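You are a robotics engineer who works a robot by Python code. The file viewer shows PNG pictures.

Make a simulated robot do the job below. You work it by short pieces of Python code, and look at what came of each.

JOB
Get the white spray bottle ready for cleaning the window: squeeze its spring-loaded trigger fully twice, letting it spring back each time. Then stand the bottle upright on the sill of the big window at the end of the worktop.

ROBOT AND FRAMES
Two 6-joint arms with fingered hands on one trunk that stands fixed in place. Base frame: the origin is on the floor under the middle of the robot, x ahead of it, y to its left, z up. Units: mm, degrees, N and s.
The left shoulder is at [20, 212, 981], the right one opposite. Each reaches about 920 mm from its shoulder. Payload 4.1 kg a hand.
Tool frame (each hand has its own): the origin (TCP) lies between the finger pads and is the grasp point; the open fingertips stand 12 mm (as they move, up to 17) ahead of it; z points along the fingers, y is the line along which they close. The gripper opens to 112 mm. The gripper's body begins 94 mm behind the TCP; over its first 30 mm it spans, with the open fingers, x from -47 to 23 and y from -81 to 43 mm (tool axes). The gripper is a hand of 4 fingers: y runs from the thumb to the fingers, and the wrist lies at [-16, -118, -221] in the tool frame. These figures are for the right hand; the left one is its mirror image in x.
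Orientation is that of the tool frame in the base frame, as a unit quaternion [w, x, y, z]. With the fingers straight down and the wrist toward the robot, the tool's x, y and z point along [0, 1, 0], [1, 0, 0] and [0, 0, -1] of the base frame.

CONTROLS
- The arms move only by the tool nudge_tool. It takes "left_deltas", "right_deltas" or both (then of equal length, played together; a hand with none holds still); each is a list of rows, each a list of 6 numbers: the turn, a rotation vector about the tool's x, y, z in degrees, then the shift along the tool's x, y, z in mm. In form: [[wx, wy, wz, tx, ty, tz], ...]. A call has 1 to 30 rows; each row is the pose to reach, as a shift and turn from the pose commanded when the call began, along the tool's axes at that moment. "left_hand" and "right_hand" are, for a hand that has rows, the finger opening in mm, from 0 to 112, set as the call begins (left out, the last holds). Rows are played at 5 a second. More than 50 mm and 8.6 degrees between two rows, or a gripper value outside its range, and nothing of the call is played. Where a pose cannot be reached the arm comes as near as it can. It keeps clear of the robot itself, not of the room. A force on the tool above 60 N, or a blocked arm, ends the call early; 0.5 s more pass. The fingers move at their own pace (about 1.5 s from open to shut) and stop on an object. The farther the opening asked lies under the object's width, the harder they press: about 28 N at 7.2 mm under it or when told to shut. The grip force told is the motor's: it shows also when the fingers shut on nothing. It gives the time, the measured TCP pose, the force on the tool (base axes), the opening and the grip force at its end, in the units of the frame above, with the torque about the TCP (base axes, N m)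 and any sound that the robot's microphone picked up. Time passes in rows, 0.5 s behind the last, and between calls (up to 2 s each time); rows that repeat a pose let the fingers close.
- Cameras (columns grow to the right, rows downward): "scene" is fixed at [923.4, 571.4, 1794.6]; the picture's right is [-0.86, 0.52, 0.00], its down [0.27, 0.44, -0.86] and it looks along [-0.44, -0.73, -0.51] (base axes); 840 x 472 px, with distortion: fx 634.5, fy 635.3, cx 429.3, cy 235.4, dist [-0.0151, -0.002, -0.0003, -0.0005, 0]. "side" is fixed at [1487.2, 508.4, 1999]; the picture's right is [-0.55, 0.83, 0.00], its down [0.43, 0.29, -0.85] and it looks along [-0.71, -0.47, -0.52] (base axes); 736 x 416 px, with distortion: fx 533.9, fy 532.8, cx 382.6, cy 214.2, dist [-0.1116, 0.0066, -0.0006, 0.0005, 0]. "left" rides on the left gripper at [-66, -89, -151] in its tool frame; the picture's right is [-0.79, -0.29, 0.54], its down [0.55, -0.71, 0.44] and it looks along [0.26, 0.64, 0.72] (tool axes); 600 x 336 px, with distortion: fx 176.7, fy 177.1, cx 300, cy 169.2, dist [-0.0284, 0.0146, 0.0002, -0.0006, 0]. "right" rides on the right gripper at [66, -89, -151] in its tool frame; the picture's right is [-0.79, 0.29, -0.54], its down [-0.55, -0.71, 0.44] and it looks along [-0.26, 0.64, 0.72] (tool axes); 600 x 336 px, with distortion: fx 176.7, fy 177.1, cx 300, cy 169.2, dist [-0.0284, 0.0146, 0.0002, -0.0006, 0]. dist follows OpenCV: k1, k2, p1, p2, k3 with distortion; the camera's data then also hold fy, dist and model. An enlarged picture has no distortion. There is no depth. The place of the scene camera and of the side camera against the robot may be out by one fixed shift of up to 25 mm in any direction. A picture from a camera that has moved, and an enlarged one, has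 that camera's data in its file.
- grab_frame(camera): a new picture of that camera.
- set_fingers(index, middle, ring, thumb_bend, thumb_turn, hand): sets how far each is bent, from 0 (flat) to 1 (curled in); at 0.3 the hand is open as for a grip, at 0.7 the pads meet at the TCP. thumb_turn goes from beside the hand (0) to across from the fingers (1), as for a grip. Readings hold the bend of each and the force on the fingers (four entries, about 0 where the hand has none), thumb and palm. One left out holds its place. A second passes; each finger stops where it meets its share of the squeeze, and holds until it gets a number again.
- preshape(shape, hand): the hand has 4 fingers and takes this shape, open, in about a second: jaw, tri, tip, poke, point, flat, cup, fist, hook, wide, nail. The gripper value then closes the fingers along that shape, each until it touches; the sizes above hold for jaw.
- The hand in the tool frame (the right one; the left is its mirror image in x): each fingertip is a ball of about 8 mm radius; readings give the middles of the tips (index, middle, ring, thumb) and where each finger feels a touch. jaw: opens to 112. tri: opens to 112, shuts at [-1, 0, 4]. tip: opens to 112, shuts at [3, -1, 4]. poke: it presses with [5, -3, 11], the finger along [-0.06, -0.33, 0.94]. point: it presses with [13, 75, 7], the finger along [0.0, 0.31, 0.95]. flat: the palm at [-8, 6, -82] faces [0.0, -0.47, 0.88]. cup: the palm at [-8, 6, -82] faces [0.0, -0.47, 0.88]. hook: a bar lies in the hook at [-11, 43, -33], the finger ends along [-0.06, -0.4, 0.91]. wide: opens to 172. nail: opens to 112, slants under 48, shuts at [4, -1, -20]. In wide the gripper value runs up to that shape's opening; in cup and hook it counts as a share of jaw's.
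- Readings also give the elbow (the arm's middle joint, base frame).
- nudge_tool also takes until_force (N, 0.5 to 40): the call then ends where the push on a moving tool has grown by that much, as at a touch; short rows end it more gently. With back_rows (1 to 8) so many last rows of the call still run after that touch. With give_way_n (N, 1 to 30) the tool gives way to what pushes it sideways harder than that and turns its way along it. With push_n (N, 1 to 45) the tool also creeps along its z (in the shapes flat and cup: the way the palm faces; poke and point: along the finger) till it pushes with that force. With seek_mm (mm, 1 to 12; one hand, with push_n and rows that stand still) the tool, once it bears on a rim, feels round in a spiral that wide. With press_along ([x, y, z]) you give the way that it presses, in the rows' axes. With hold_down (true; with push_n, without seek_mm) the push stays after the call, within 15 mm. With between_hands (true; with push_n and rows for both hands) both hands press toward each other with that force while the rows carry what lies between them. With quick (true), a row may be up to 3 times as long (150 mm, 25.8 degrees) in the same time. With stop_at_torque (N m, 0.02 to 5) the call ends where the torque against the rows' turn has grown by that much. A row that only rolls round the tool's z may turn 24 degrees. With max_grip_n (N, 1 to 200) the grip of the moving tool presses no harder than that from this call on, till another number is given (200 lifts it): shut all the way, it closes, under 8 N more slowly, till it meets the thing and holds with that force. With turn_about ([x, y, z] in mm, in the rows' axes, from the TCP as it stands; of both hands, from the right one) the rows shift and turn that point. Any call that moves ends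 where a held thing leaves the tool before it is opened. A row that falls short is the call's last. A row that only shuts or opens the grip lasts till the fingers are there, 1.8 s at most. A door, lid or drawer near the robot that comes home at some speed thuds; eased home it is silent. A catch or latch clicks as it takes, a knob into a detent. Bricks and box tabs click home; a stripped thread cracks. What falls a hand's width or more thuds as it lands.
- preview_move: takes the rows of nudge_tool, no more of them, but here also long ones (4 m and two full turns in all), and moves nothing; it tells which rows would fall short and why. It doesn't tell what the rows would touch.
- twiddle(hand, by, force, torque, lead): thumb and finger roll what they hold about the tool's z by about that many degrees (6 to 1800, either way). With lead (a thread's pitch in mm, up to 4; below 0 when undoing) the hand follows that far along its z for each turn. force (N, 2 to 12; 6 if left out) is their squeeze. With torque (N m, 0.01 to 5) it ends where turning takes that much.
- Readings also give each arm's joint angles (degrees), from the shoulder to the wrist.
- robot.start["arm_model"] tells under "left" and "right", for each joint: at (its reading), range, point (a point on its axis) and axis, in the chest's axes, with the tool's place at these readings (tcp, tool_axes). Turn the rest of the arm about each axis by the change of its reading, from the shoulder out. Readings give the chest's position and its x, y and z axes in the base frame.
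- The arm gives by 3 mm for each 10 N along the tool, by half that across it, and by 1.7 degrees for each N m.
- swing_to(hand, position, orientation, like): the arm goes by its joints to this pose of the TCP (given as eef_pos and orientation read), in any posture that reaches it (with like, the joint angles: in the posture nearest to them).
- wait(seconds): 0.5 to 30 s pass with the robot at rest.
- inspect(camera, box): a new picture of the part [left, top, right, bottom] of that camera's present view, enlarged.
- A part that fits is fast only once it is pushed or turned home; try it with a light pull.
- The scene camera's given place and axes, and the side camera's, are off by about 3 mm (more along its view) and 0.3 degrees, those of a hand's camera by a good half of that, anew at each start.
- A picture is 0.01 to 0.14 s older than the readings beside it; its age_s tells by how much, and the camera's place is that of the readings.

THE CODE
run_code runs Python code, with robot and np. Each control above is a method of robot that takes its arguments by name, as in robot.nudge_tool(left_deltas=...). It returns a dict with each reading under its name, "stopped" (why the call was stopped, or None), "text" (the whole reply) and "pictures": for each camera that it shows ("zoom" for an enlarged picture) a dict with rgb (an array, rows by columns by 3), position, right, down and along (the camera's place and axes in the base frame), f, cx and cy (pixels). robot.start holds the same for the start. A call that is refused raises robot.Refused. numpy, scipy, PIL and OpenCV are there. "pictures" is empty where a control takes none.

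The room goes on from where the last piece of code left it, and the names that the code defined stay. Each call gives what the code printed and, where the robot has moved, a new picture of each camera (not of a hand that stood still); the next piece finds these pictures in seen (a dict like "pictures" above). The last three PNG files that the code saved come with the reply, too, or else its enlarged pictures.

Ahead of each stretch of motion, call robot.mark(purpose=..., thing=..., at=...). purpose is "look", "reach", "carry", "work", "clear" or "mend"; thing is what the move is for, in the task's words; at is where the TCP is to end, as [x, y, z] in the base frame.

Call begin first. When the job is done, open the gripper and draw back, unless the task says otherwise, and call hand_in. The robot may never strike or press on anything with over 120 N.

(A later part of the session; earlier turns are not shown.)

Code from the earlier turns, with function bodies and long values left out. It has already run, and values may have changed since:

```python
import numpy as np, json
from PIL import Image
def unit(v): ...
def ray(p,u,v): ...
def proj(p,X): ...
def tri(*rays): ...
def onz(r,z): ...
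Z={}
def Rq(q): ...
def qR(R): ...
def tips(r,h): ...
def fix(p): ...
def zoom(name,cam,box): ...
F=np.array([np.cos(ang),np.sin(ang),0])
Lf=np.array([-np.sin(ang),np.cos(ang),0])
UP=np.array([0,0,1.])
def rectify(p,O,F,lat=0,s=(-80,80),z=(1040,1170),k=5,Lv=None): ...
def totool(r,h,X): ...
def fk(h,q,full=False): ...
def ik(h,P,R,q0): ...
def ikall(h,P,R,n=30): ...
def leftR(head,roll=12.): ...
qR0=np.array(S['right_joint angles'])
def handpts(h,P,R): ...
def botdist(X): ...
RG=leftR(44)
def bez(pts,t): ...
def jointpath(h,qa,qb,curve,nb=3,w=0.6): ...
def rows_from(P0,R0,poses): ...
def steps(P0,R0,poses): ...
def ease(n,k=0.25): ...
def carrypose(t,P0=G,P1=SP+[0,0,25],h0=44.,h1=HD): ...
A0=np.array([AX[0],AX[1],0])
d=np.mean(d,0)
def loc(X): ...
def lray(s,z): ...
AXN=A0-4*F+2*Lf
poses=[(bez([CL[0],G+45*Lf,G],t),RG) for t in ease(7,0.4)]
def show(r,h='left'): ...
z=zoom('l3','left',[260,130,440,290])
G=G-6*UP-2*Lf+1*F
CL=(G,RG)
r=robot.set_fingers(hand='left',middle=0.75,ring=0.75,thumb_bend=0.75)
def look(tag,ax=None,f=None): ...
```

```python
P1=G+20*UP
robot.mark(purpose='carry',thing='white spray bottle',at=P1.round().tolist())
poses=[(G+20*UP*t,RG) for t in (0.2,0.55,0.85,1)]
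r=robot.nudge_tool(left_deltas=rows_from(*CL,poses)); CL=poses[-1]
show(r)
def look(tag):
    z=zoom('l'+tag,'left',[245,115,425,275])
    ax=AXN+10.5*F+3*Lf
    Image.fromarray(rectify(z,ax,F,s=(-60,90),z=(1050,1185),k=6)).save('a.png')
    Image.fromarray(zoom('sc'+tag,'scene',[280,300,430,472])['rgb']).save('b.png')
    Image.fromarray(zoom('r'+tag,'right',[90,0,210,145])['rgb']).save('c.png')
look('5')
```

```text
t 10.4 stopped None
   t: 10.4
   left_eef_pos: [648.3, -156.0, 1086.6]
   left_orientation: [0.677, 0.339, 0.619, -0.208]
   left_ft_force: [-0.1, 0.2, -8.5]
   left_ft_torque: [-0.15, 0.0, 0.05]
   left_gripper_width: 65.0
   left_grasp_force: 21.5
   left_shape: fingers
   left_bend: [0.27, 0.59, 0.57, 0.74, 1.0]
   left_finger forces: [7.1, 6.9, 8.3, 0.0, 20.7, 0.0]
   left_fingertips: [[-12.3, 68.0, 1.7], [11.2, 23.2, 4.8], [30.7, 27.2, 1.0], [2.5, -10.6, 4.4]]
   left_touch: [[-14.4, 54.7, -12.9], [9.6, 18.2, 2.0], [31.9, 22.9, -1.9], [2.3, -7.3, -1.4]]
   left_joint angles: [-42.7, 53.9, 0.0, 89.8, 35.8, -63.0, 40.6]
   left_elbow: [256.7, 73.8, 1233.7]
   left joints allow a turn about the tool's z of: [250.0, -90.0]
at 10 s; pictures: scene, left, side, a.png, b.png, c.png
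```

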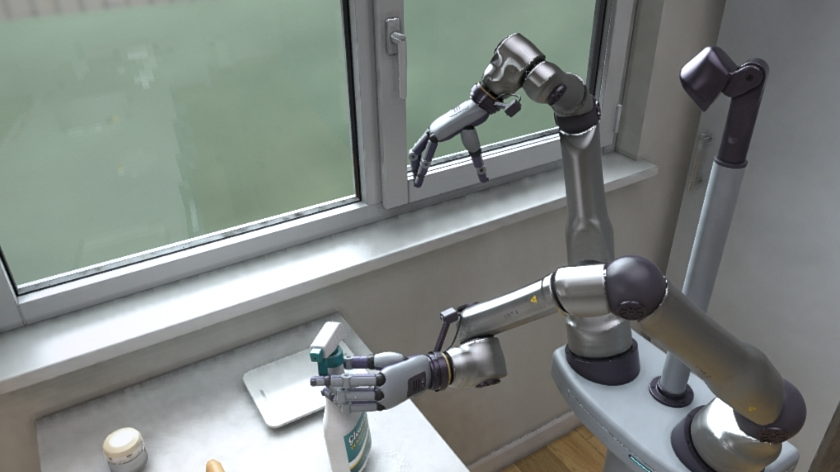

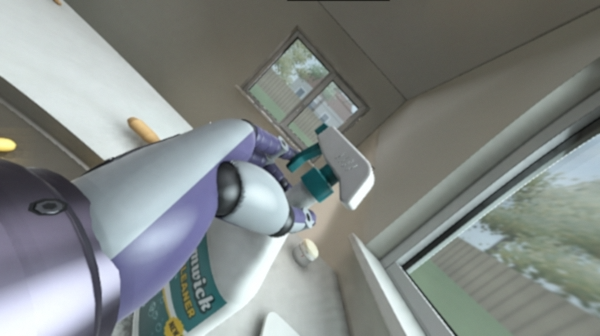

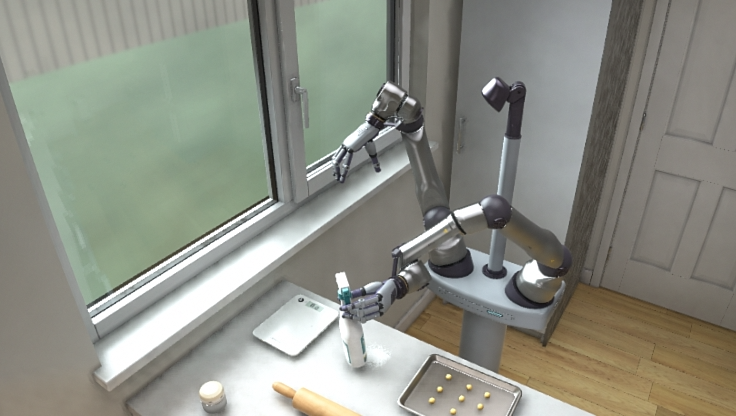

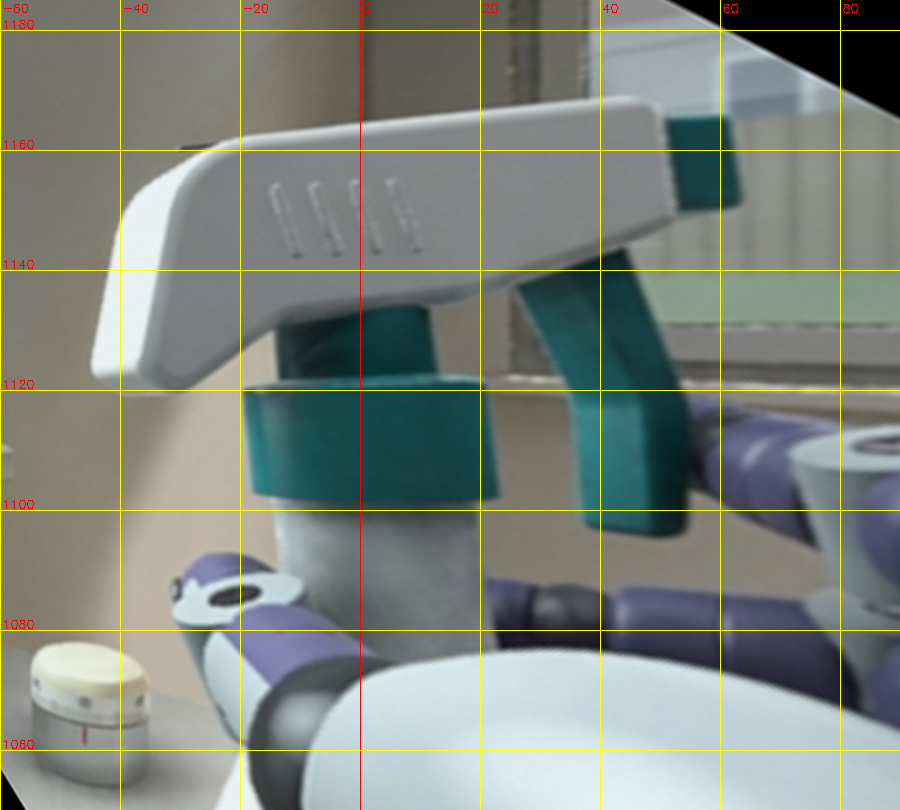

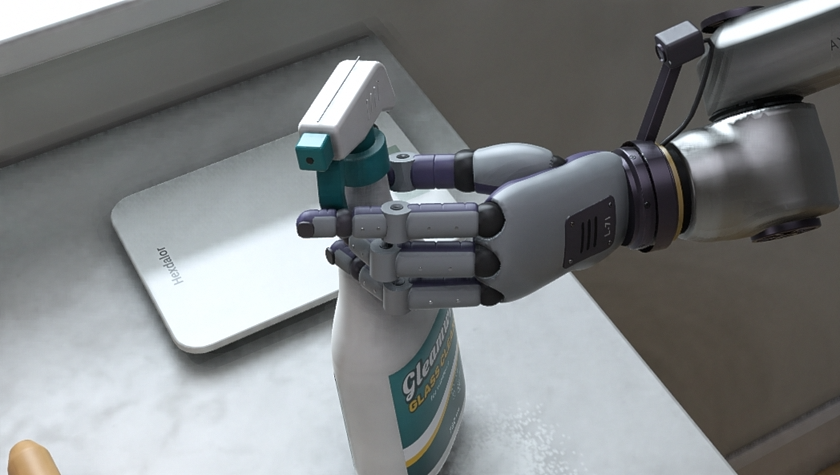

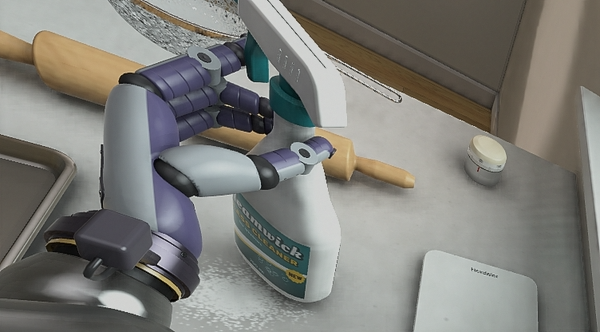

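```python
r5=r
robot.mark(purpose='work',thing='spray bottle trigger',at=P1.round().tolist())
r=robot.set_fingers(hand='left',index=0.75)
show(r); look('6')
```

```text
t 11.8 stopped None
   t: 11.8
   left_eef_pos: [648.1, -156.6, 1089.7]
   left_orientation: [0.677, 0.345, 0.617, -0.207]
   left_ft_force: [1.9, -0.8, 0.7]
   left_mean force: [0.51, -0.3, -3.78]
   left_ft_torque: [-0.02, -0.05, -0.08]
   left_gripper_width: 58.0
   left_grasp_force: 0.9
   left_shape: fingers
   left_bend: [0.29, 0.71, 0.72, 0.79, 1.0]
   left_finger forces: [0.1, 0.0, 1.6, 0.1, 0.0, 0.0]
   left_fingertips: [[-11.4, 66.2, 1.8], [11.6, 8.3, 0.6], [29.3, 6.3, -4.9], [-0.7, -4.4, -0.3]]
   left_touch: [-, -, [30.6, 9.9, -16.7], -]
   left_joint angles: [-42.5, 53.6, 0.0, 90.0, 35.1, -62.6, 40.4]
   left_elbow: [259.8, 75.9, 1234.4]
at 12 s; pictures: scene, left, side, a.png, b.png, c.png
```

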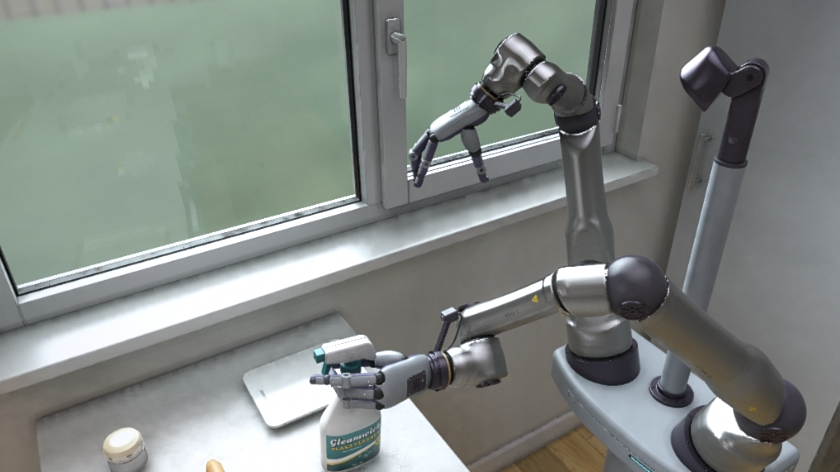

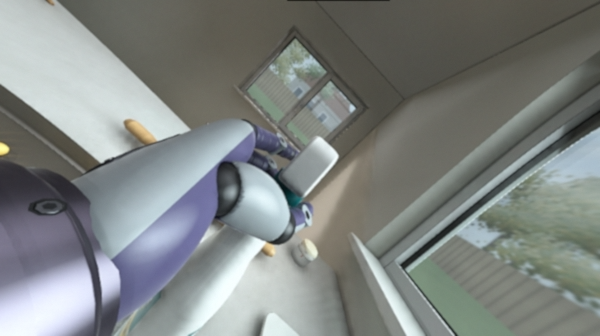

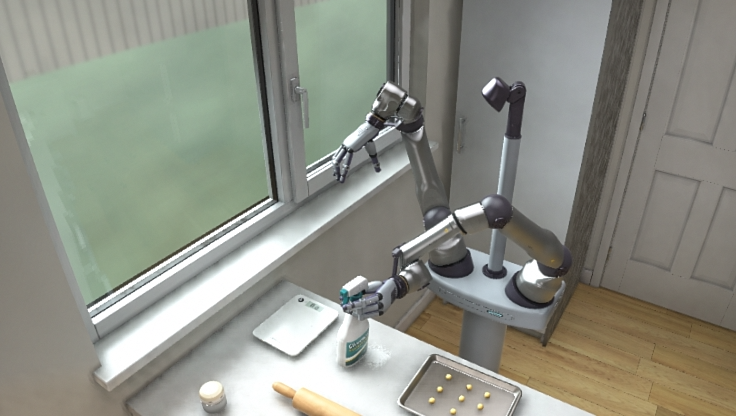

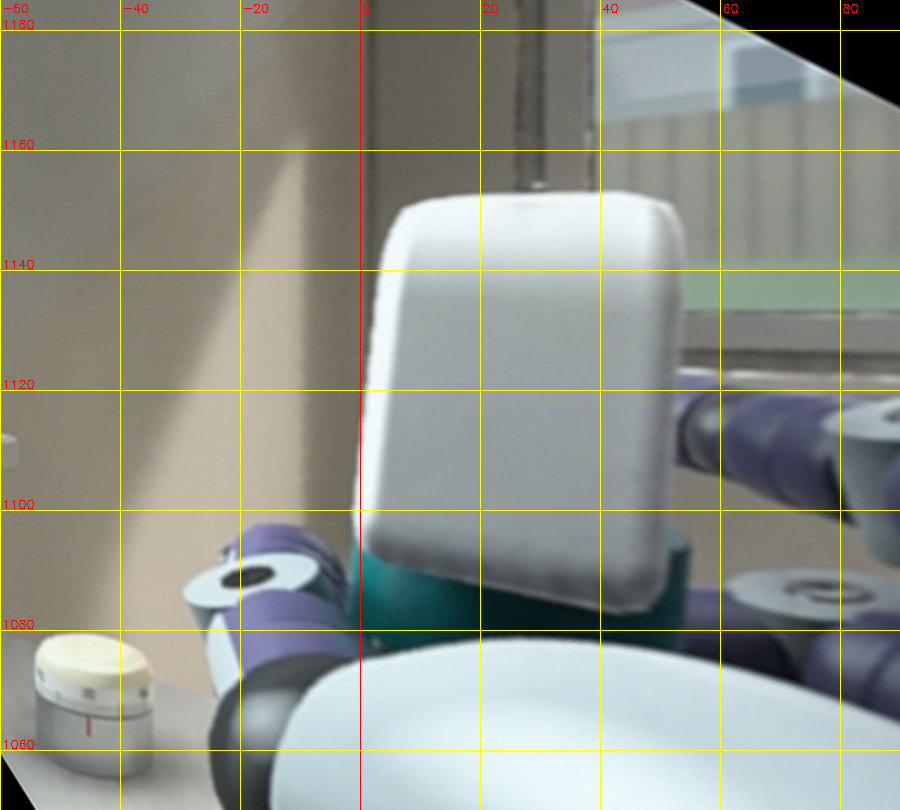

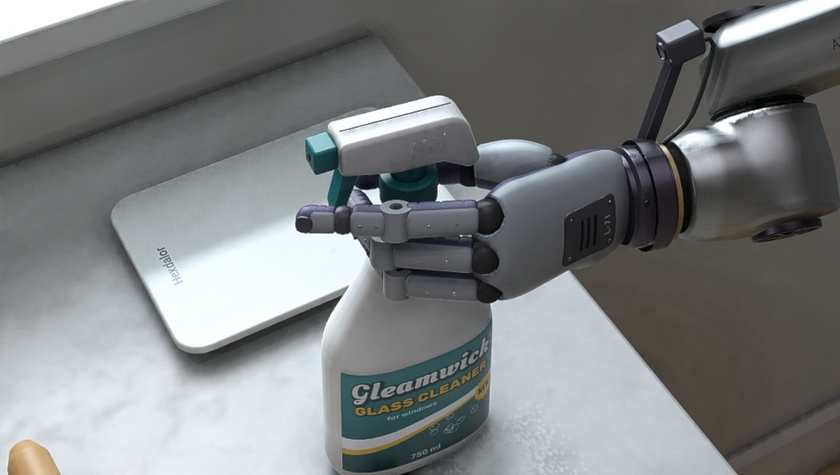

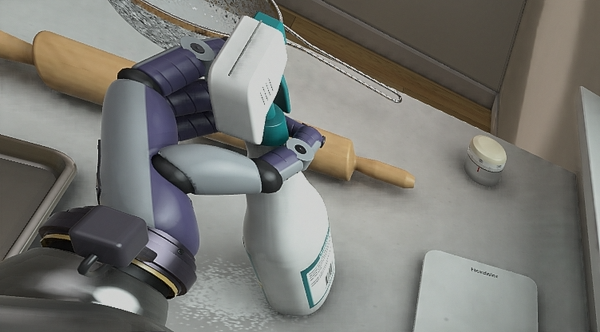

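```python
r6=r
Image.fromarray(zoom('sc7','scene',[300,320,400,400])['rgb']).save('a.png')
Image.fromarray(zoom('si7','side',[310,265,410,375])['rgb']).save('b.png')
Image.fromarray(zoom('r7','right',[110,0,200,90])['rgb']).save('c.png')
```

```text
at 12 s; pictures: a.png, b.png, c.png
```

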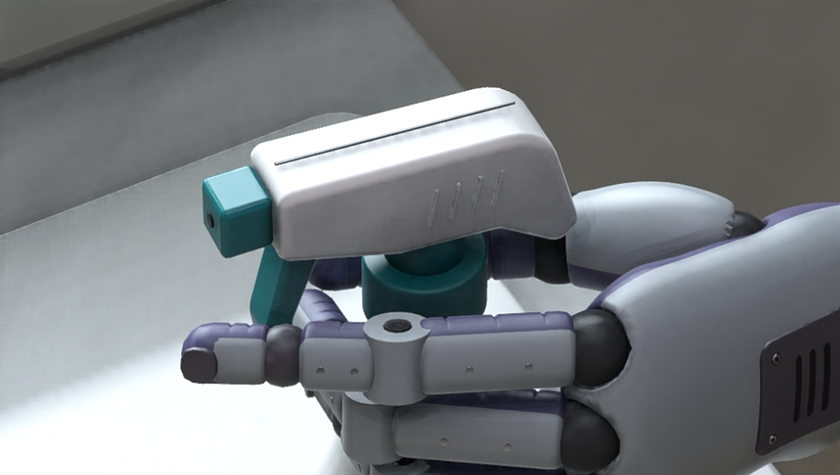

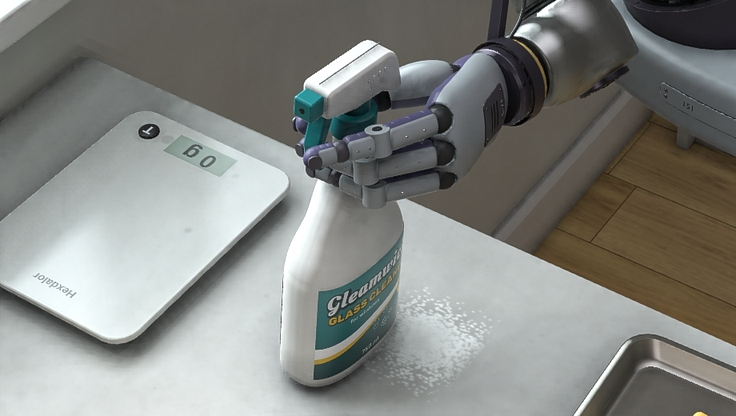

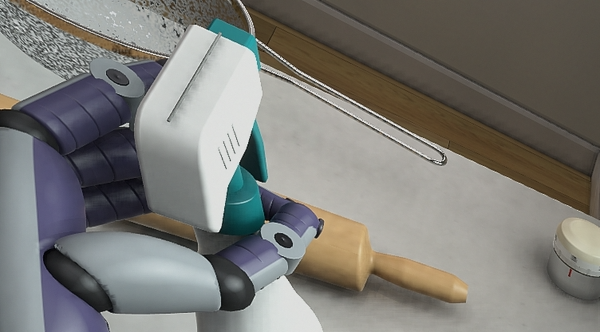

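```python
def sh(p,dd): p=dict(p); p['position']=np.array(p['position'])-dd; return p
# reference triangulation at the start with the same three cameras
def tri3(sc,si,rr,a,b,c): 
    rs=[ray(sh(Z[sc],d),*a),ray(sh(Z[si],d),*b)]
    if c is not None: rs.append(ray(Z[rr],*c))
    return tri(*rs)
rb0=tri3('sc_head','si_head','r_head',(389,43),(352,43),(350,186)); rf0=tri3('sc_head','si_head','r_head',(292,191),(373,146),(233,47)); nz0=tri3('sc_head','si_head',None,(268,273),(380,203),None)
print(rb0,rf0,nz0, rf0[0]-rb0[0], AXN)
rb=tri3('sc7','si7','r7',(514,102),(377,43),(168,121)); rf=tri3('sc7','si7','r7',(274,164),(318,82),(220,33)); nz=tri3('sc7','si7',None,(209,219),(302,106),None)
v=rf[0]-rb[0]; print(rb,rf,nz,v,np.degrees(np.arctan2(v[1],v[0])))
F2=unit([v[0],v[1],0]); 
off=(AXN-rb0[0])@F; print(off,(AXN-rb0[0])@Lf)
AX2=rb[0]+off*F2; AX2[2]=0; print(AX2, totool(r,'left',AX2+1085*UP))
Image.fromarray(np.hstack([rectify(sh(zoom('sc7b','scene',[290,320,410,472]),d),AX2,F2,s=(-100,100),z=(840,1170),k=2.5),rectify(sh(Z['si7'],d),AX2,F2,s=(-100,100),z=(840,1170),k=2.5)])).save('a.png')
Image.fromarray(rectify(zoom('r7b','right',[100,0,220,160]),AX2,np.cross(UP,F2),s=(-100,100),z=(800,1190),k=2.2)).save('b.png')
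```

```text
(array([ 624.6, -175.5, 1148.4]), [1.1, 1.0, 0.7]) (array([ 672. , -129.9, 1151.9]), [1.0, 1.0, 0.5]) (array([ 684. , -119. , 1138.6]), [0.8, 0.8]) [47.3 45.7  3.5] [ 642.3 -158.     0. ]
(array([ 603.1, -127.2, 1148.7]), [1.7, 2.2, 1.2]) (array([ 668.4, -129.5, 1156. ]), [0.7, 1.1, 1.1]) (array([ 686.3, -130.9, 1146.2]), [0.4, 0.4]) [65.3 -2.3  7.3] -1.9994034275266463
24.887241986778992 0.25411320091509315
[ 628.  -128.1    0. ] [  5.6   4.1 -34.5]
at 12 s; pictures: a.png, b.png
```

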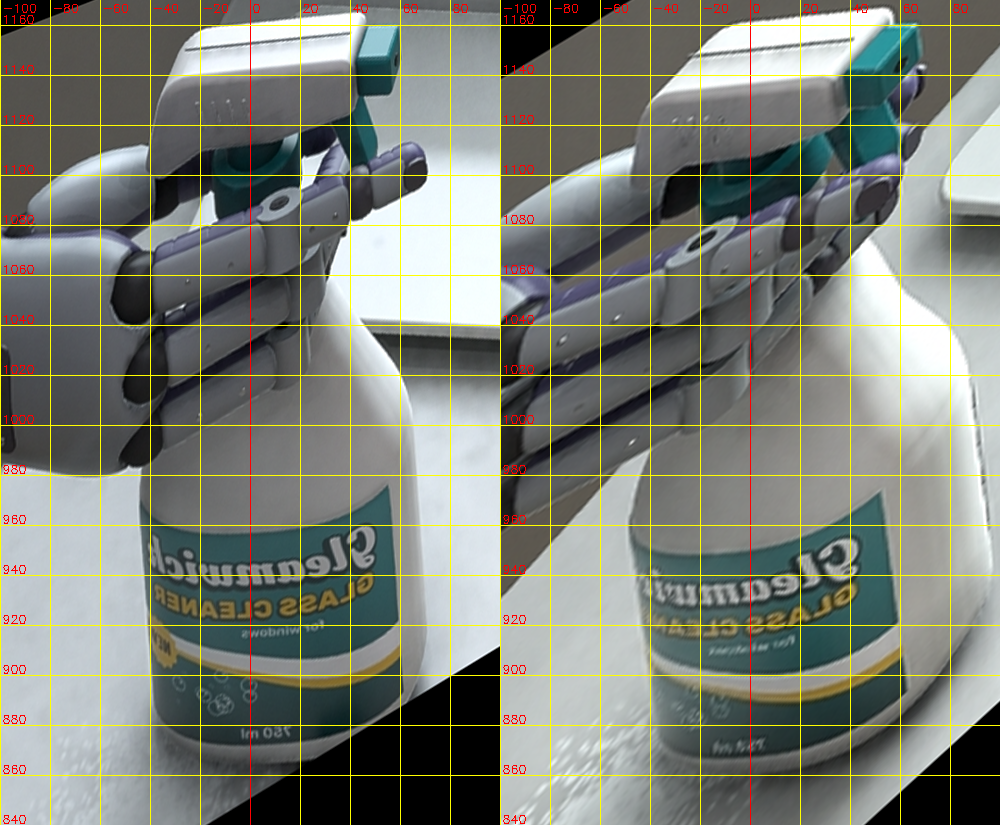

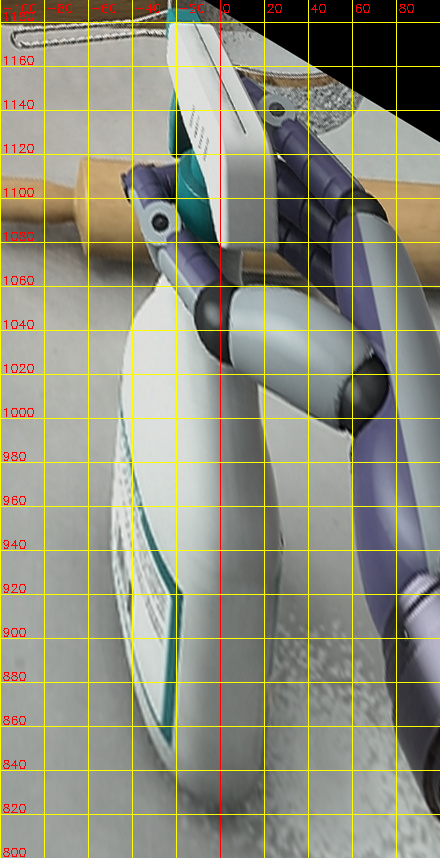

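```python
def rightR(head,pitch=10.):
    a=np.radians(head); f=np.array([np.cos(a),np.sin(a),0]); p=np.radians(pitch)
    z=f*np.cos(p)-UP*np.sin(p); y=np.cross(f,UP); x=np.cross(y,z)
    return np.stack([x,y,z],1)
AXE=np.array([641.,-131,0]); HE=-2.
for name,h,P,R in [('Rgrip','right',AXE+968*UP,rightR(HE)),('Rpre','right',AXE+985*UP-[130,0,0],rightR(HE)),('Rgrip25','right',AXE+968*UP,rightR(HE,25)),
   ('Rsill0','right',np.array([620,-545,1126.]),rightR(0)),('Rsill-20','right',np.array([620,-545,1126.]),rightR(-20)),('Rsill-20b','right',np.array([720,-545,1126.]),rightR(-20)),
   ('Lpinch','left',AXE+[4,4,1103],leftR(HE,-18)),('Lpre','left',AXE+[4,70,1103],leftR(HE,-18))]:
    print(name)
    for q in ikall(h,P,R): print('  ',q,fk(h,q,True)[2][[3,5]].round().tolist())
print(r['left_joint angles'],qR0)
Image.fromarray(zoom('l7','left',[230,110,380,260])['rgb']).save('a.png')
Image.fromarray(zoom('si7c','side',[330,275,390,320])['rgb']).save('b.png')
```

```text
Rgrip
   [-28.8  54.    0.   94.7  69.1 -83.4  39.3] [[302.0, -131.0, 1212.0], [424.0, -5.0, 990.0]]
   [ -22.2   51.9    0.   119.2 -118.3   90.7 -119.4] [[312.0, -169.0, 1210.0], [424.0, -5.0, 990.0]]
Rpre
   [-38.7  46.1   0.  119.1  77.7 -91.8  54. ] [[249.0, -119.0, 1261.0], [294.0, -5.0, 1007.0]]
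   [ -33.6   43.5    0.   144.1 -105.8   97.  -104.2] [[255.0, -149.0, 1265.0], [294.0, -5.0, 1007.0]]
Rgrip25
   [-28.5  48.7   0.   89.8  81.5 -74.8  18.2] [[286.0, -151.0, 1236.0], [438.0, -6.0, 1047.0]]
   [ -25.1   46.4    0.   116.2 -107.3   78.6 -137.3] [[286.0, -173.0, 1240.0], [438.0, -6.0, 1047.0]]
Rsill0
   [ 14.4  17.5   0.   94.9  43.6 -35.2  28.3] [[161.0, -364.0, 1291.0], [399.0, -427.0, 1148.0]]
Rsill-20
   [  6.9  23.9   0.   86.8  64.2 -57.7  14.7] [[202.0, -344.0, 1279.0], [453.0, -358.0, 1148.0]]
   [  16.    22.     0.   109.2 -133.    62.9 -140.7] [[186.0, -370.0, 1275.0], [453.0, -358.0, 1148.0]]
Rsill-20b
   [  6.6  39.1   0.   58.   73.1 -53.   -0.8] [[281.0, -331.0, 1220.0], [553.0, -358.0, 1148.0]]
   [  12.4   36.8    0.    84.  -125.2   58.6 -152.1] [[266.0, -357.0, 1222.0], [553.0, -358.0, 1148.0]]
Lpinch
   [-18.3  45.9   0.   68.3  77.2  30.7  -0. ] [[297.0, 206.0, 1231.0], [535.0, 98.0, 1124.0]]
   [-20.   43.6   0.   94.7 -61.4 -32.8 133.2] [[286.0, 205.0, 1243.0], [535.0, 98.0, 1124.0]]
Lpre
   [-12.   42.    0.   71.5  75.6  36.5  -1.2] [[290.0, 245.0, 1237.0], [535.0, 164.0, 1124.0]]
   [-12.7  39.6   0.   98.5 -70.1 -37.2 137.1] [[279.0, 248.0, 1248.0], [535.0, 164.0, 1124.0]]
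[-42.5, 53.6, 0.0, 90.0, 35.1, -62.6, 40.4] [-37.1 -17.1   0.   97.1 -48.7  91.   54. ]
at 12 s; pictures: a.png, b.png
```

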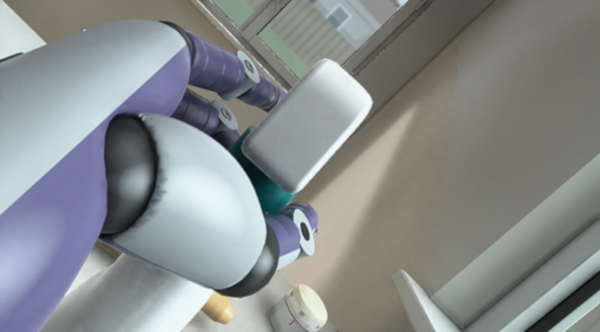

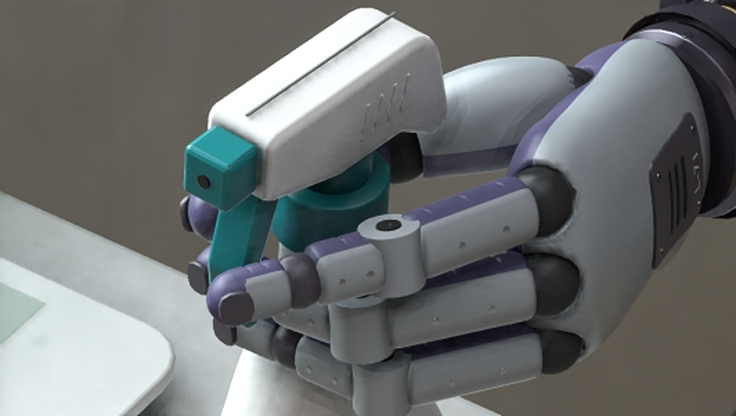

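```python
robot.mark(purpose='mend',thing='white spray bottle',at=P1.round().tolist())
r=robot.set_fingers(hand='left',index=0.27,ring=0.35,thumb_bend=0.35)
show(r)
Image.fromarray(zoom('sc8','scene',[300,320,400,400])['rgb']).save('a.png')
Image.fromarray(zoom('si8','side',[310,265,410,375])['rgb']).save('b.png')
Image.fromarray(zoom('r8','right',[110,0,200,90])['rgb']).save('c.png')
```

```text
t 13.2 stopped None
   t: 13.2
   left_eef_pos: [647.6, -157.6, 1089.7]
   left_orientation: [0.675, 0.346, 0.618, -0.207]
   left_ft_force: [1.0, -0.4, 1.9]
   left_mean force: [1.18, -0.47, 0.94]
   left_ft_torque: [0.03, -0.05, -0.04]
   left_gripper_width: 115.5
   left_grasp_force: 0.6
   left_shape: fingers
   left_bend: [0.27, 0.75, 0.42, 0.37, 1.0]
   left_finger forces: [0.1, 2.0, 0.1, 0.0, 0.0, 0.0]
   left_fingertips: [[-12.0, 68.2, 1.6], [10.7, -1.9, -3.0], [33.0, 48.2, -0.4], [9.1, -61.0, 0.5]]
   left_touch: [-, [10.4, 3.0, -15.0], -, -]
   left_joint angles: [-42.5, 53.6, 0.0, 90.1, 35.1, -62.6, 40.4]
   left_elbow: [259.8, 75.9, 1234.4]
at 13 s; pictures: scene, left, side, a.png, b.png, c.png
```

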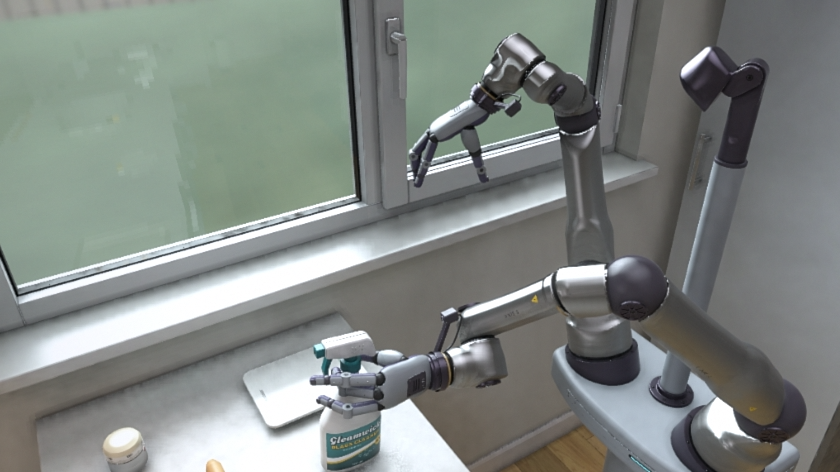

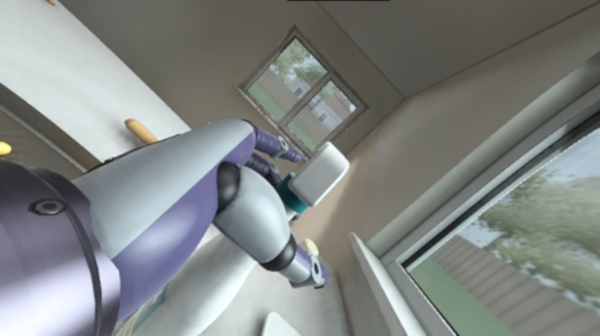

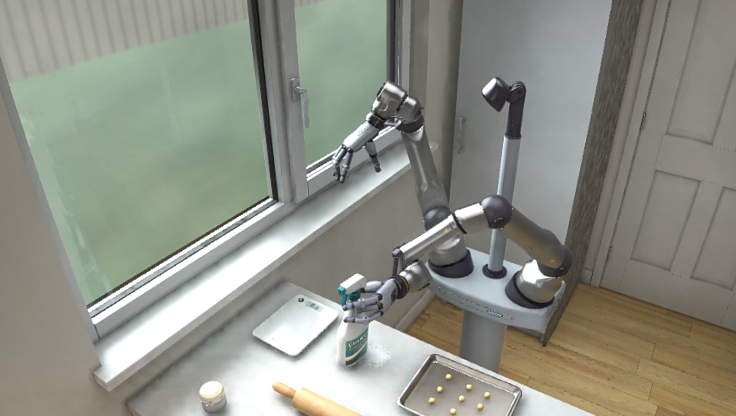

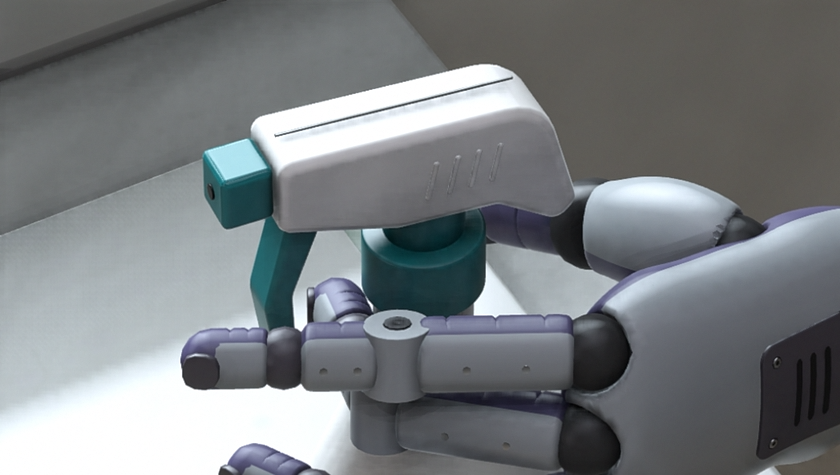

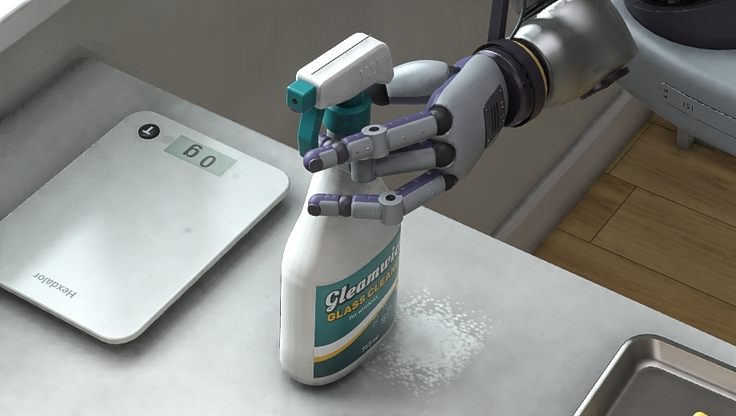

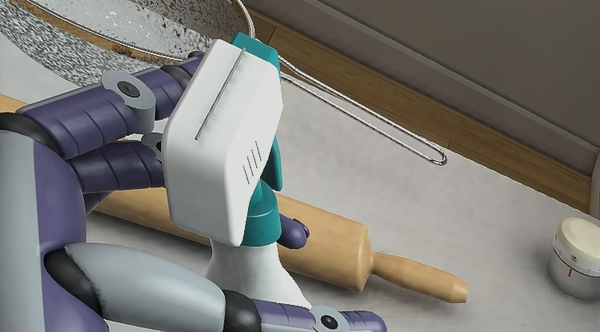

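```python
rb=tri3('sc8','si8','r8',(512,77),(368,35),(197,139)); rf=tri3('sc8','si8','r8',(275,135),(310,73),(244,49)); nz=tri3('sc8','si8',None,(210,191),(293,95),None)
v=rf[0]-rb[0]; print(rb,rf,nz,v,np.degrees(np.arctan2(v[1],v[0])))
F2=unit([v[0],v[1],0]); L2=np.cross(UP,F2)
tt=tri3('sc8','si8',None,(262,292),(304,129),None); print('trigger bend',tt,totool(r,'left',tt[0]))
AX2=rb[0]+off*F2; AX2[2]=0; print(AX2, totool(r,'left',AX2+1085*UP))
Image.fromarray(np.hstack([rectify(sh(zoom('sc8b','scene',[290,320,410,472]),d),AX2,F2,s=(-100,100),z=(840,1170),k=2.5),rectify(sh(Z['si8'],d),AX2,F2,s=(-100,100),z=(840,1170),k=2.5)])).save('a.png')
Image.fromarray(rectify(zoom('r8b','right',[100,0,220,160]),AX2,L2,s=(-100,100),z=(800,1190),k=2.2)).save('b.png')
```

```text
(array([ 599.1, -137.3, 1148.6]), [1.8, 2.4, 1.3]) (array([ 664.1, -139.1, 1156.5]), [0.8, 1.3, 1.3]) (array([ 681.5, -141.8, 1146.3]), [1.2, 1.2]) [65.  -1.8  8. ] -1.611011366280576
trigger bend (array([ 670.5, -142.5, 1107.3]), [2.3, 2.3]) [-11.6  30.1   4.8]
[ 624. -138.    0.] [  3.9  -4.4 -30.5]
at 13 s; pictures: a.png, b.png
```

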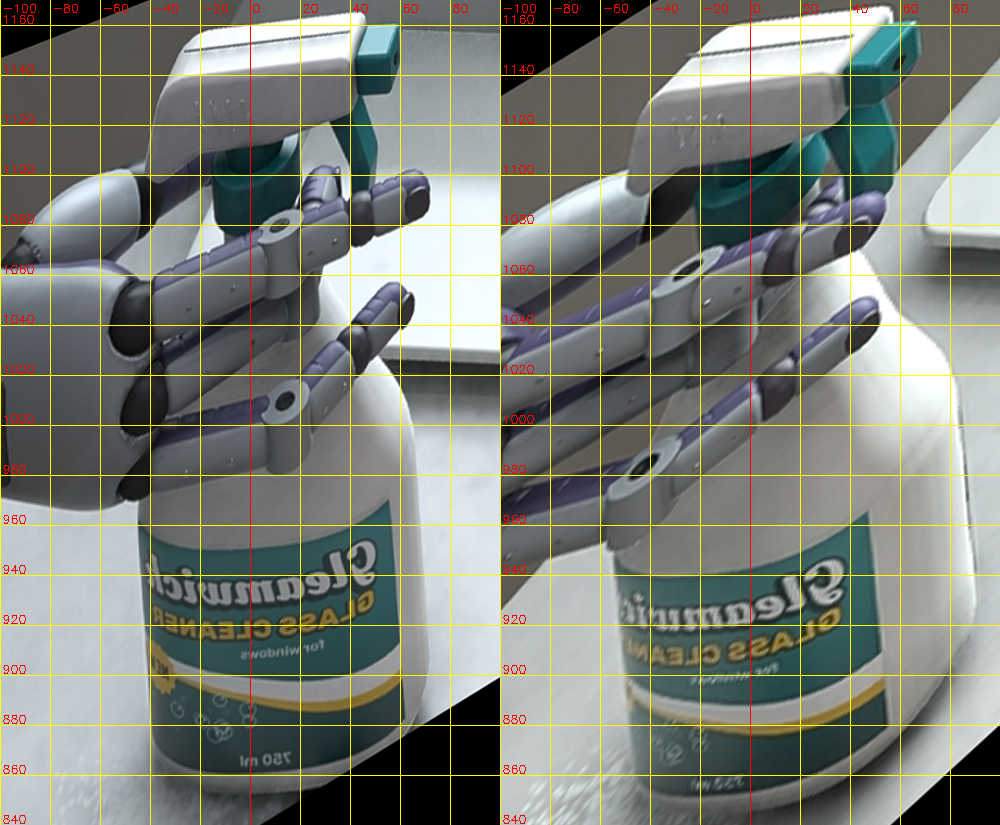

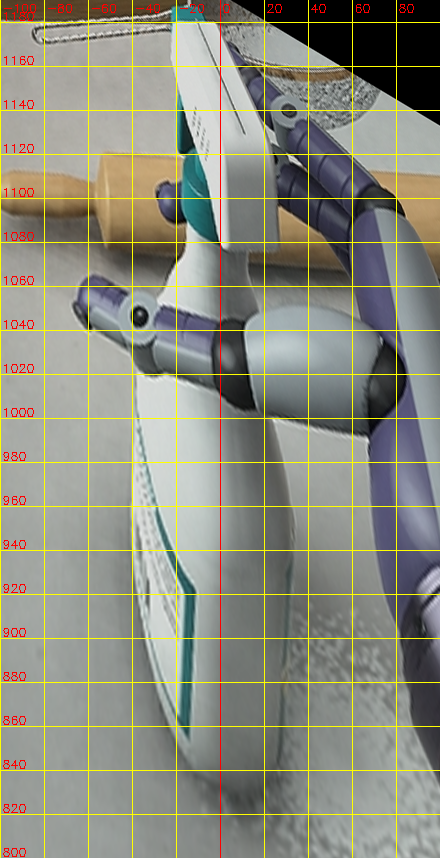

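```python
Pa=CL[0].copy(); Pb=Pa+15*F2-21*UP
poses=[(Pa+f*F2-dz*UP,RG) for f,dz in ((3,1.5),(8,6),(12,12),(14.5,18),(15,21))]
robot.mark(purpose='mend',thing='white spray bottle',at=Pb.round().tolist())
r=robot.nudge_tool(left_deltas=rows_from(*CL,poses)); CL=poses[-1]
show(r)
Image.fromarray(zoom('sc9','scene',[300,320,400,400])['rgb']).save('a.png')
Image.fromarray(zoom('si9','side',[310,265,410,375])['rgb']).save('b.png')
Image.fromarray(zoom('r9','right',[110,0,200,90])['rgb']).save('c.png')
```

```text
t 14.6 stopped None
   t: 14.6
   left_eef_pos: [663.5, -157.7, 1068.0]
   left_orientation: [0.676, 0.345, 0.618, -0.206]
   left_ft_force: [2.3, -0.3, 2.4]
   left_ft_torque: [0.01, 0.02, -0.06]
   left_gripper_width: 115.6
   left_grasp_force: 1.6
   left_shape: fingers
   left_bend: [0.27, 0.77, 0.36, 0.37, 1.0]
   left_finger forces: [0.0, 2.5, 0.1, 0.0, 0.1, 0.0]
   left_fingertips: [[-12.0, 68.2, 1.6], [10.8, -4.8, -4.5], [33.3, 56.3, -1.6], [9.1, -61.0, 0.5]]
   left_touch: [-, [11.7, -2.1, -14.3], -, -]
   left_joint angles: [-40.9, 56.8, 0.0, 87.6, 33.3, -62.8, 41.7]
   left_elbow: [269.6, 67.4, 1219.3]
   left joints allow a turn about the tool's z of: [260.0, -70.0]
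at 15 s; pictures: scene, left, side, a.png, b.png, c.png
```

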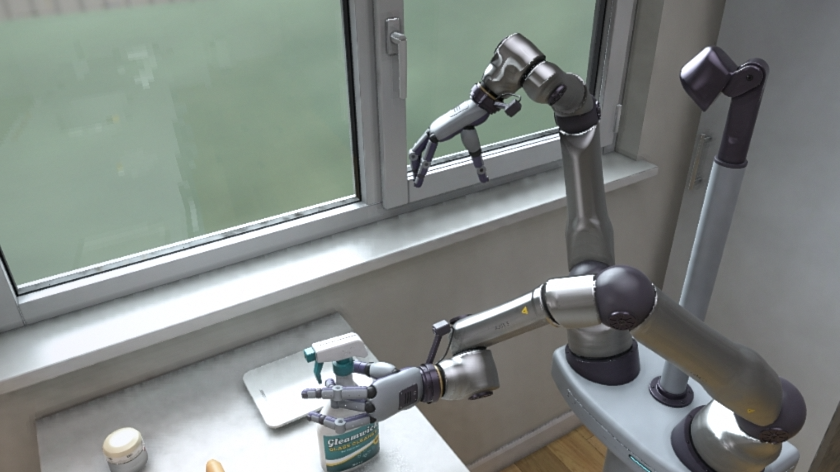

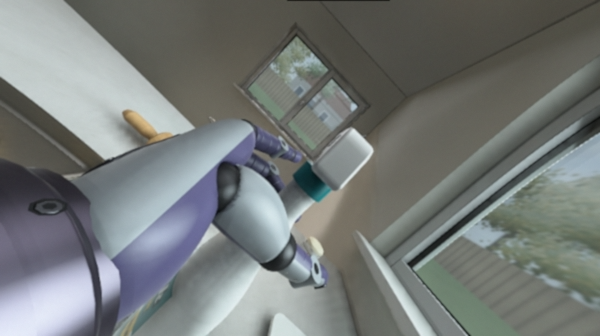

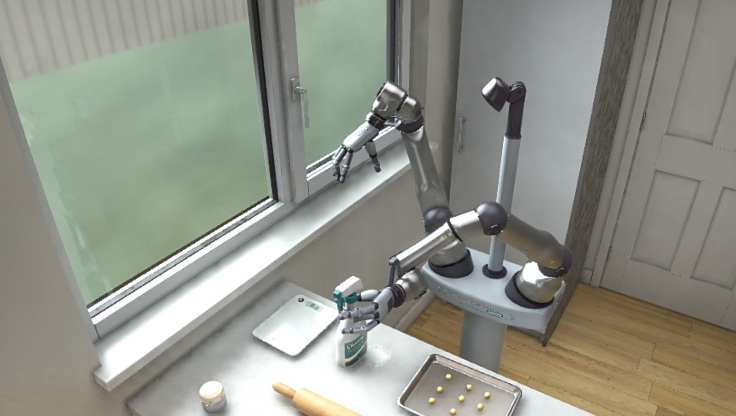

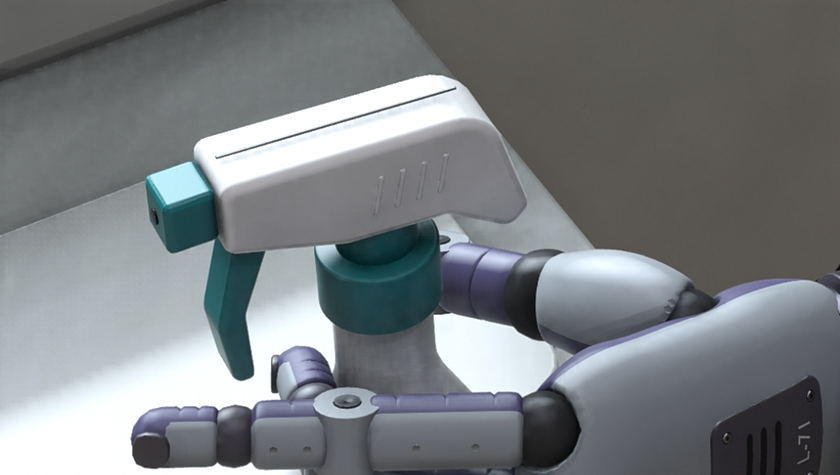

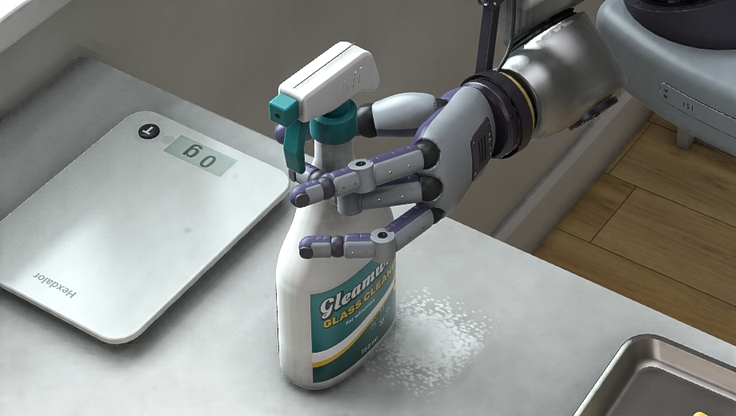

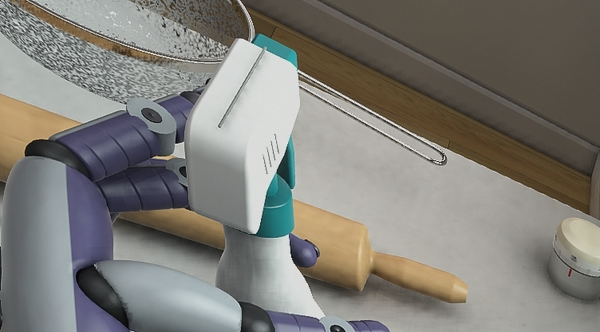

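```python
rb=tri3('sc9','si9','r9',(455,88),(352,44),(219,127)); rf=tri3('sc9','si9','r9',(216,157),(293,86),(266,47))
v=rf[0]-rb[0]; print(rb,rf,v,np.degrees(np.arctan2(v[1],v[0])))
F2=unit([v[0],v[1],0]); L2=np.cross(UP,F2); HE=np.degrees(np.arctan2(v[1],v[0]))
AX2=rb[0]+off*F2; AX2[2]=0; print(AX2, totool(r,'left',AX2+1065*UP))
def bottle_pts(ax,f):
    l=np.cross(UP,f); P=[]
    for z in np.arange(874,1118,4.):
        a=np.interp(z,[872,985,1000,1020,1040,1060,1086,1087,1105,1106,1118],[54,54,48,36,25,14,14,17,17,11,11]); b=np.interp(z,[872,985,1000,1020,1040,1060,1086,1087,1105,1106,1118],[29,29,27,23,19,14,14,17,17,11,11])
        for t in np.linspace(0,2*np.pi,36,endpoint=False): P.append([a*np.sign(np.cos(t))*abs(np.cos(t))**.8,b*np.sign(np.sin(t))*abs(np.sin(t))**.8,z])
    for s in np.arange(-39,63,4.):
        zb=np.interp(s,[-39,-30,-15,15,48,63],[1108,1105,1117,1118,1129,1132])
        for z in np.linspace(zb,1150,6):
            for y in (-12,0,12): P.append([s,y,z])
    for z in np.arange(1079,1126,4.):
        for y in (-7,7):
            for ds in (0,-7): P.append([np.interp(z,[1079,1099,1126],[45,47,40])+ds,y,z])
    P=np.array(P); return ax+P[:,:1]*f+P[:,1:2]*l+P[:,2:]*UP
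from scipy.spatial import cKDTree
SEG=[((12,34,-88),(12,50,-41),10),((12,50,-41),(12,63,4),9),((-11,38,-89),(-11,72,-48),10),((-11,72,-48),(-11,64,4),9),((-34,32,-90),(-34,60,-48),10),((-34,60,-48),(-34,64,0),9),
((14,-29,-107),(5,-45,-55),17),((5,-45,-55),(0,-64,2),10),((10,25,-95),(10,-50,-135),16),((-32,25,-95),(-30,-50,-135),16),((-10,25,-95),(-10,-50,-135),16),((-16,-60,-150),(-16,-118,-221),45),((66,-89,-151),(66,-100,-165),25)]
def handspheres(h,P,R):
    C=[];rad=[]
    for a,b,rr in SEG:
        for t in np.linspace(0,1,7): C.append(np.array(a)+(np.array(b)-np.array(a))*t); rad.append(rr)
    C=np.array(C,float)
    if h=='left': C[:,0]*=-1
    return P+C@R.T,np.array(rad)
def clear(h,P,R,tree):
    C,rad=handspheres(h,P,R); return (tree.query(C)[0]-rad).min()
tree=cKDTree(bottle_pts(AX2,F2))
RP=leftR(HE,-18); PSO=AX2+4*F2+75*L2+1103*UP
qc=np.array(r['left_joint angles']); qc,e=ik('left',*CL,qc)
zax=RG[:,2]
Pm=CL[0]-62*zax+2*UP; qm,e=ik('left',Pm,RG,qc)
for q0 in ([-12,42,0,71,75,36,-1],[-12.7,39.6,0,98,-70,-37,137]):
    qs,e=ik('left',PSO,RP,q0); print(qs,e)
    pth=jointpath('left',qm,qs,lambda t:bez([Pm,Pm-25*zax,PSO+15*L2-15*F2,PSO],t))
    for t in np.linspace(0,1,9):
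        P,R=fk('left',pth(t)); print('  ',pth(t),P.round(),round(clear('left',P,R,tree)))
print([round(clear('left',CL[0]-k*zax,RG,tree)) for k in range(0,70,10)])
```

```text
(array([ 613.5, -141.1, 1148.2]), [1.6, 2.0, 1.2]) (array([ 678.8, -143.2, 1153.2]), [0.4, 0.6, 0.6]) [65.2 -2.1  5. ] -1.8469587130362883
[ 638.4 -141.9    0. ] [  1.5  -7.6 -28.8]
[-12.6  42.2   0.   71.5  76.1  35.7  -1.4] 2.6570854175068805e-13
   [-40.9  50.3   0.  103.4  31.3 -70.6  47.2] [ 620. -114. 1068.] 32
   [-40.3  44.4   0.  102.7  37.  -56.7  41.1] [ 621. -106. 1070.] 35
   [-38.8  39.2   0.  101.1  42.6 -42.9  35. ] [ 618.  -98. 1073.] 38
   [-35.8  35.4   0.   98.3  48.2 -29.4  28.9] [ 617.  -88. 1078.] 33
   [-31.6  33.1   0.   94.3  53.8 -16.1  22.9] [ 620.  -78. 1085.] 30
   [-26.6  32.7   0.   89.4  59.3  -3.   16.8] [ 627.  -70. 1092.] 33
   [-21.7  34.3   0.   83.8  64.9  10.   10.7] [ 634.  -67. 1097.] 39
   [-17.   37.7   0.   77.8  70.5  22.9   4.7] [ 640.  -68. 1100.] 45
   [-12.6  42.2   0.   71.5  76.1  35.7  -1.4] [ 645.  -67. 1103.] 54
[-13.5  39.8   0.   98.4 -68.8 -36.7 136.4] 2.6616154541659574e-13
   [-40.9  50.3   0.  103.4  31.3 -70.6  47.2] [ 620. -114. 1068.] 32
   [-36.7  47.4   0.  107.9  19.4 -66.3  58.4] [ 620. -107. 1071.] 40
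   [-32.5  44.7   0.  111.3   7.4 -62.1  69.6] [ 618.  -98. 1073.] 43
   [-28.2  42.4   0.  112.8  -4.8 -57.8  80.7] [ 618.  -89. 1079.] 42
   [-23.9  40.7   0.  112.4 -17.2 -53.5  91.9] [ 621.  -78. 1086.] 44
   [-20.1  39.8   0.  110.4 -29.8 -49.2 103. ] [ 627.  -70. 1092.] 50
   [-17.1  39.4   0.  107.1 -42.6 -44.9 114.2] [ 633.  -66. 1098.] 55
   [-15.   39.5   0.  103.  -55.6 -40.7 125.3] [ 638.  -66. 1102.] 55
   [-13.5  39.8   0.   98.4 -68.8 -36.7 136.4] [ 645.  -67. 1103.] 54
[12, 18, 21, 23, 25, 27, 30]
at 15 s; pictures: none, as the robot has not moved
```

```python
PSO=AX2+9*F2+75*L2+1103*UP
qs,e=ik('left',PSO,RP,[-12.7,39.6,0,98,-70,-37,137])
Pm=CL[0]-45*zax+1*UP; qm,e=ik('left',Pm,RG,qc)
pth=jointpath('left',qm,qs,lambda t:bez([Pm,Pm-42*zax,PSO+15*L2-15*F2,PSO],t))
poses=[CL]+[(CL[0]+(Pm-CL[0])*t,RG) for t in (0.15,0.42,0.73,1)]+[fk('left',pth(t)) for t in (0.08,0.18,0.29,0.40,0.51,0.62,0.73,0.83,0.91,0.97)]+[(PSO,RP)]
print(steps(*CL,poses).T,[round(clear('left',P,R,tree)) for P,R in poses])
rows=rows_from(*CL,poses)
pv=robot.preview_move(left_deltas=rows)['text']; print(pv.split('\n')[0])
if pv.startswith('every row') and steps(*CL,poses)[:,1].max()<8.6:
    robot.mark(purpose='mend',thing='white spray bottle',at=PSO.round().tolist())
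    r=robot.nudge_tool(left_deltas=rows,left_hand=112); CL=poses[-1]
    show(r)
    Image.fromarray(zoom('sc10','scene',[295,320,395,400])['rgb']).save('a.png')
    Image.fromarray(zoom('si10','side',[310,265,410,375])['rgb']).save('b.png')
    Image.fromarray(zoom('r10','right',[110,0,200,90])['rgb']).save('c.png')
```

```text
[[ 0.   6.8 12.2 14.  12.2  7.3  9.7 11.3 12.  12.5 11.3  8.7  6.   4.5  3.4  1.9]
 [ 0.   0.   0.   0.   0.   6.5  8.1  8.5  7.7  6.7  5.8  5.2  4.4  3.4  2.5  1.3]] [12, 16, 21, 24, 26, 29, 37, 39, 38, 41, 47, 52, 53, 53, 53, 52]
every row is in reach
t 18.7 stopped None
   t: 18.7
   left_eef_pos: [649.9, -67.3, 1102.6]
   left_orientation: [-0.407, -0.425, -0.566, 0.577]
   left_ft_force: [0.2, 0.5, 0.2]
   left_ft_torque: [-0.02, -0.02, -0.01]
   left_gripper_width: 104.8
   left_grasp_force: 0.0
   left_shape: jaw
   left_bend: [0.31, 0.3, 0.3, 0.34, 0.97]
   left_finger forces: [0.0, 0.1, 0.0, 0.1, 0.0, 0.0]
   left_fingertips: [[-11.5, 63.1, 2.7], [10.8, 64.4, 3.6], [33.2, 64.0, 0.5], [0.2, -63.9, 2.4]]
   left_joint angles: [-13.3, 40.3, 0.0, 97.3, -69.7, -36.4, 137.3]
   left_elbow: [280.9, 245.1, 1246.7]
   left joints allow a turn about the tool's z of: [110.0, -10.0]
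at 20 s; pictures: scene, left, side, a.png, b.png, c.png
```

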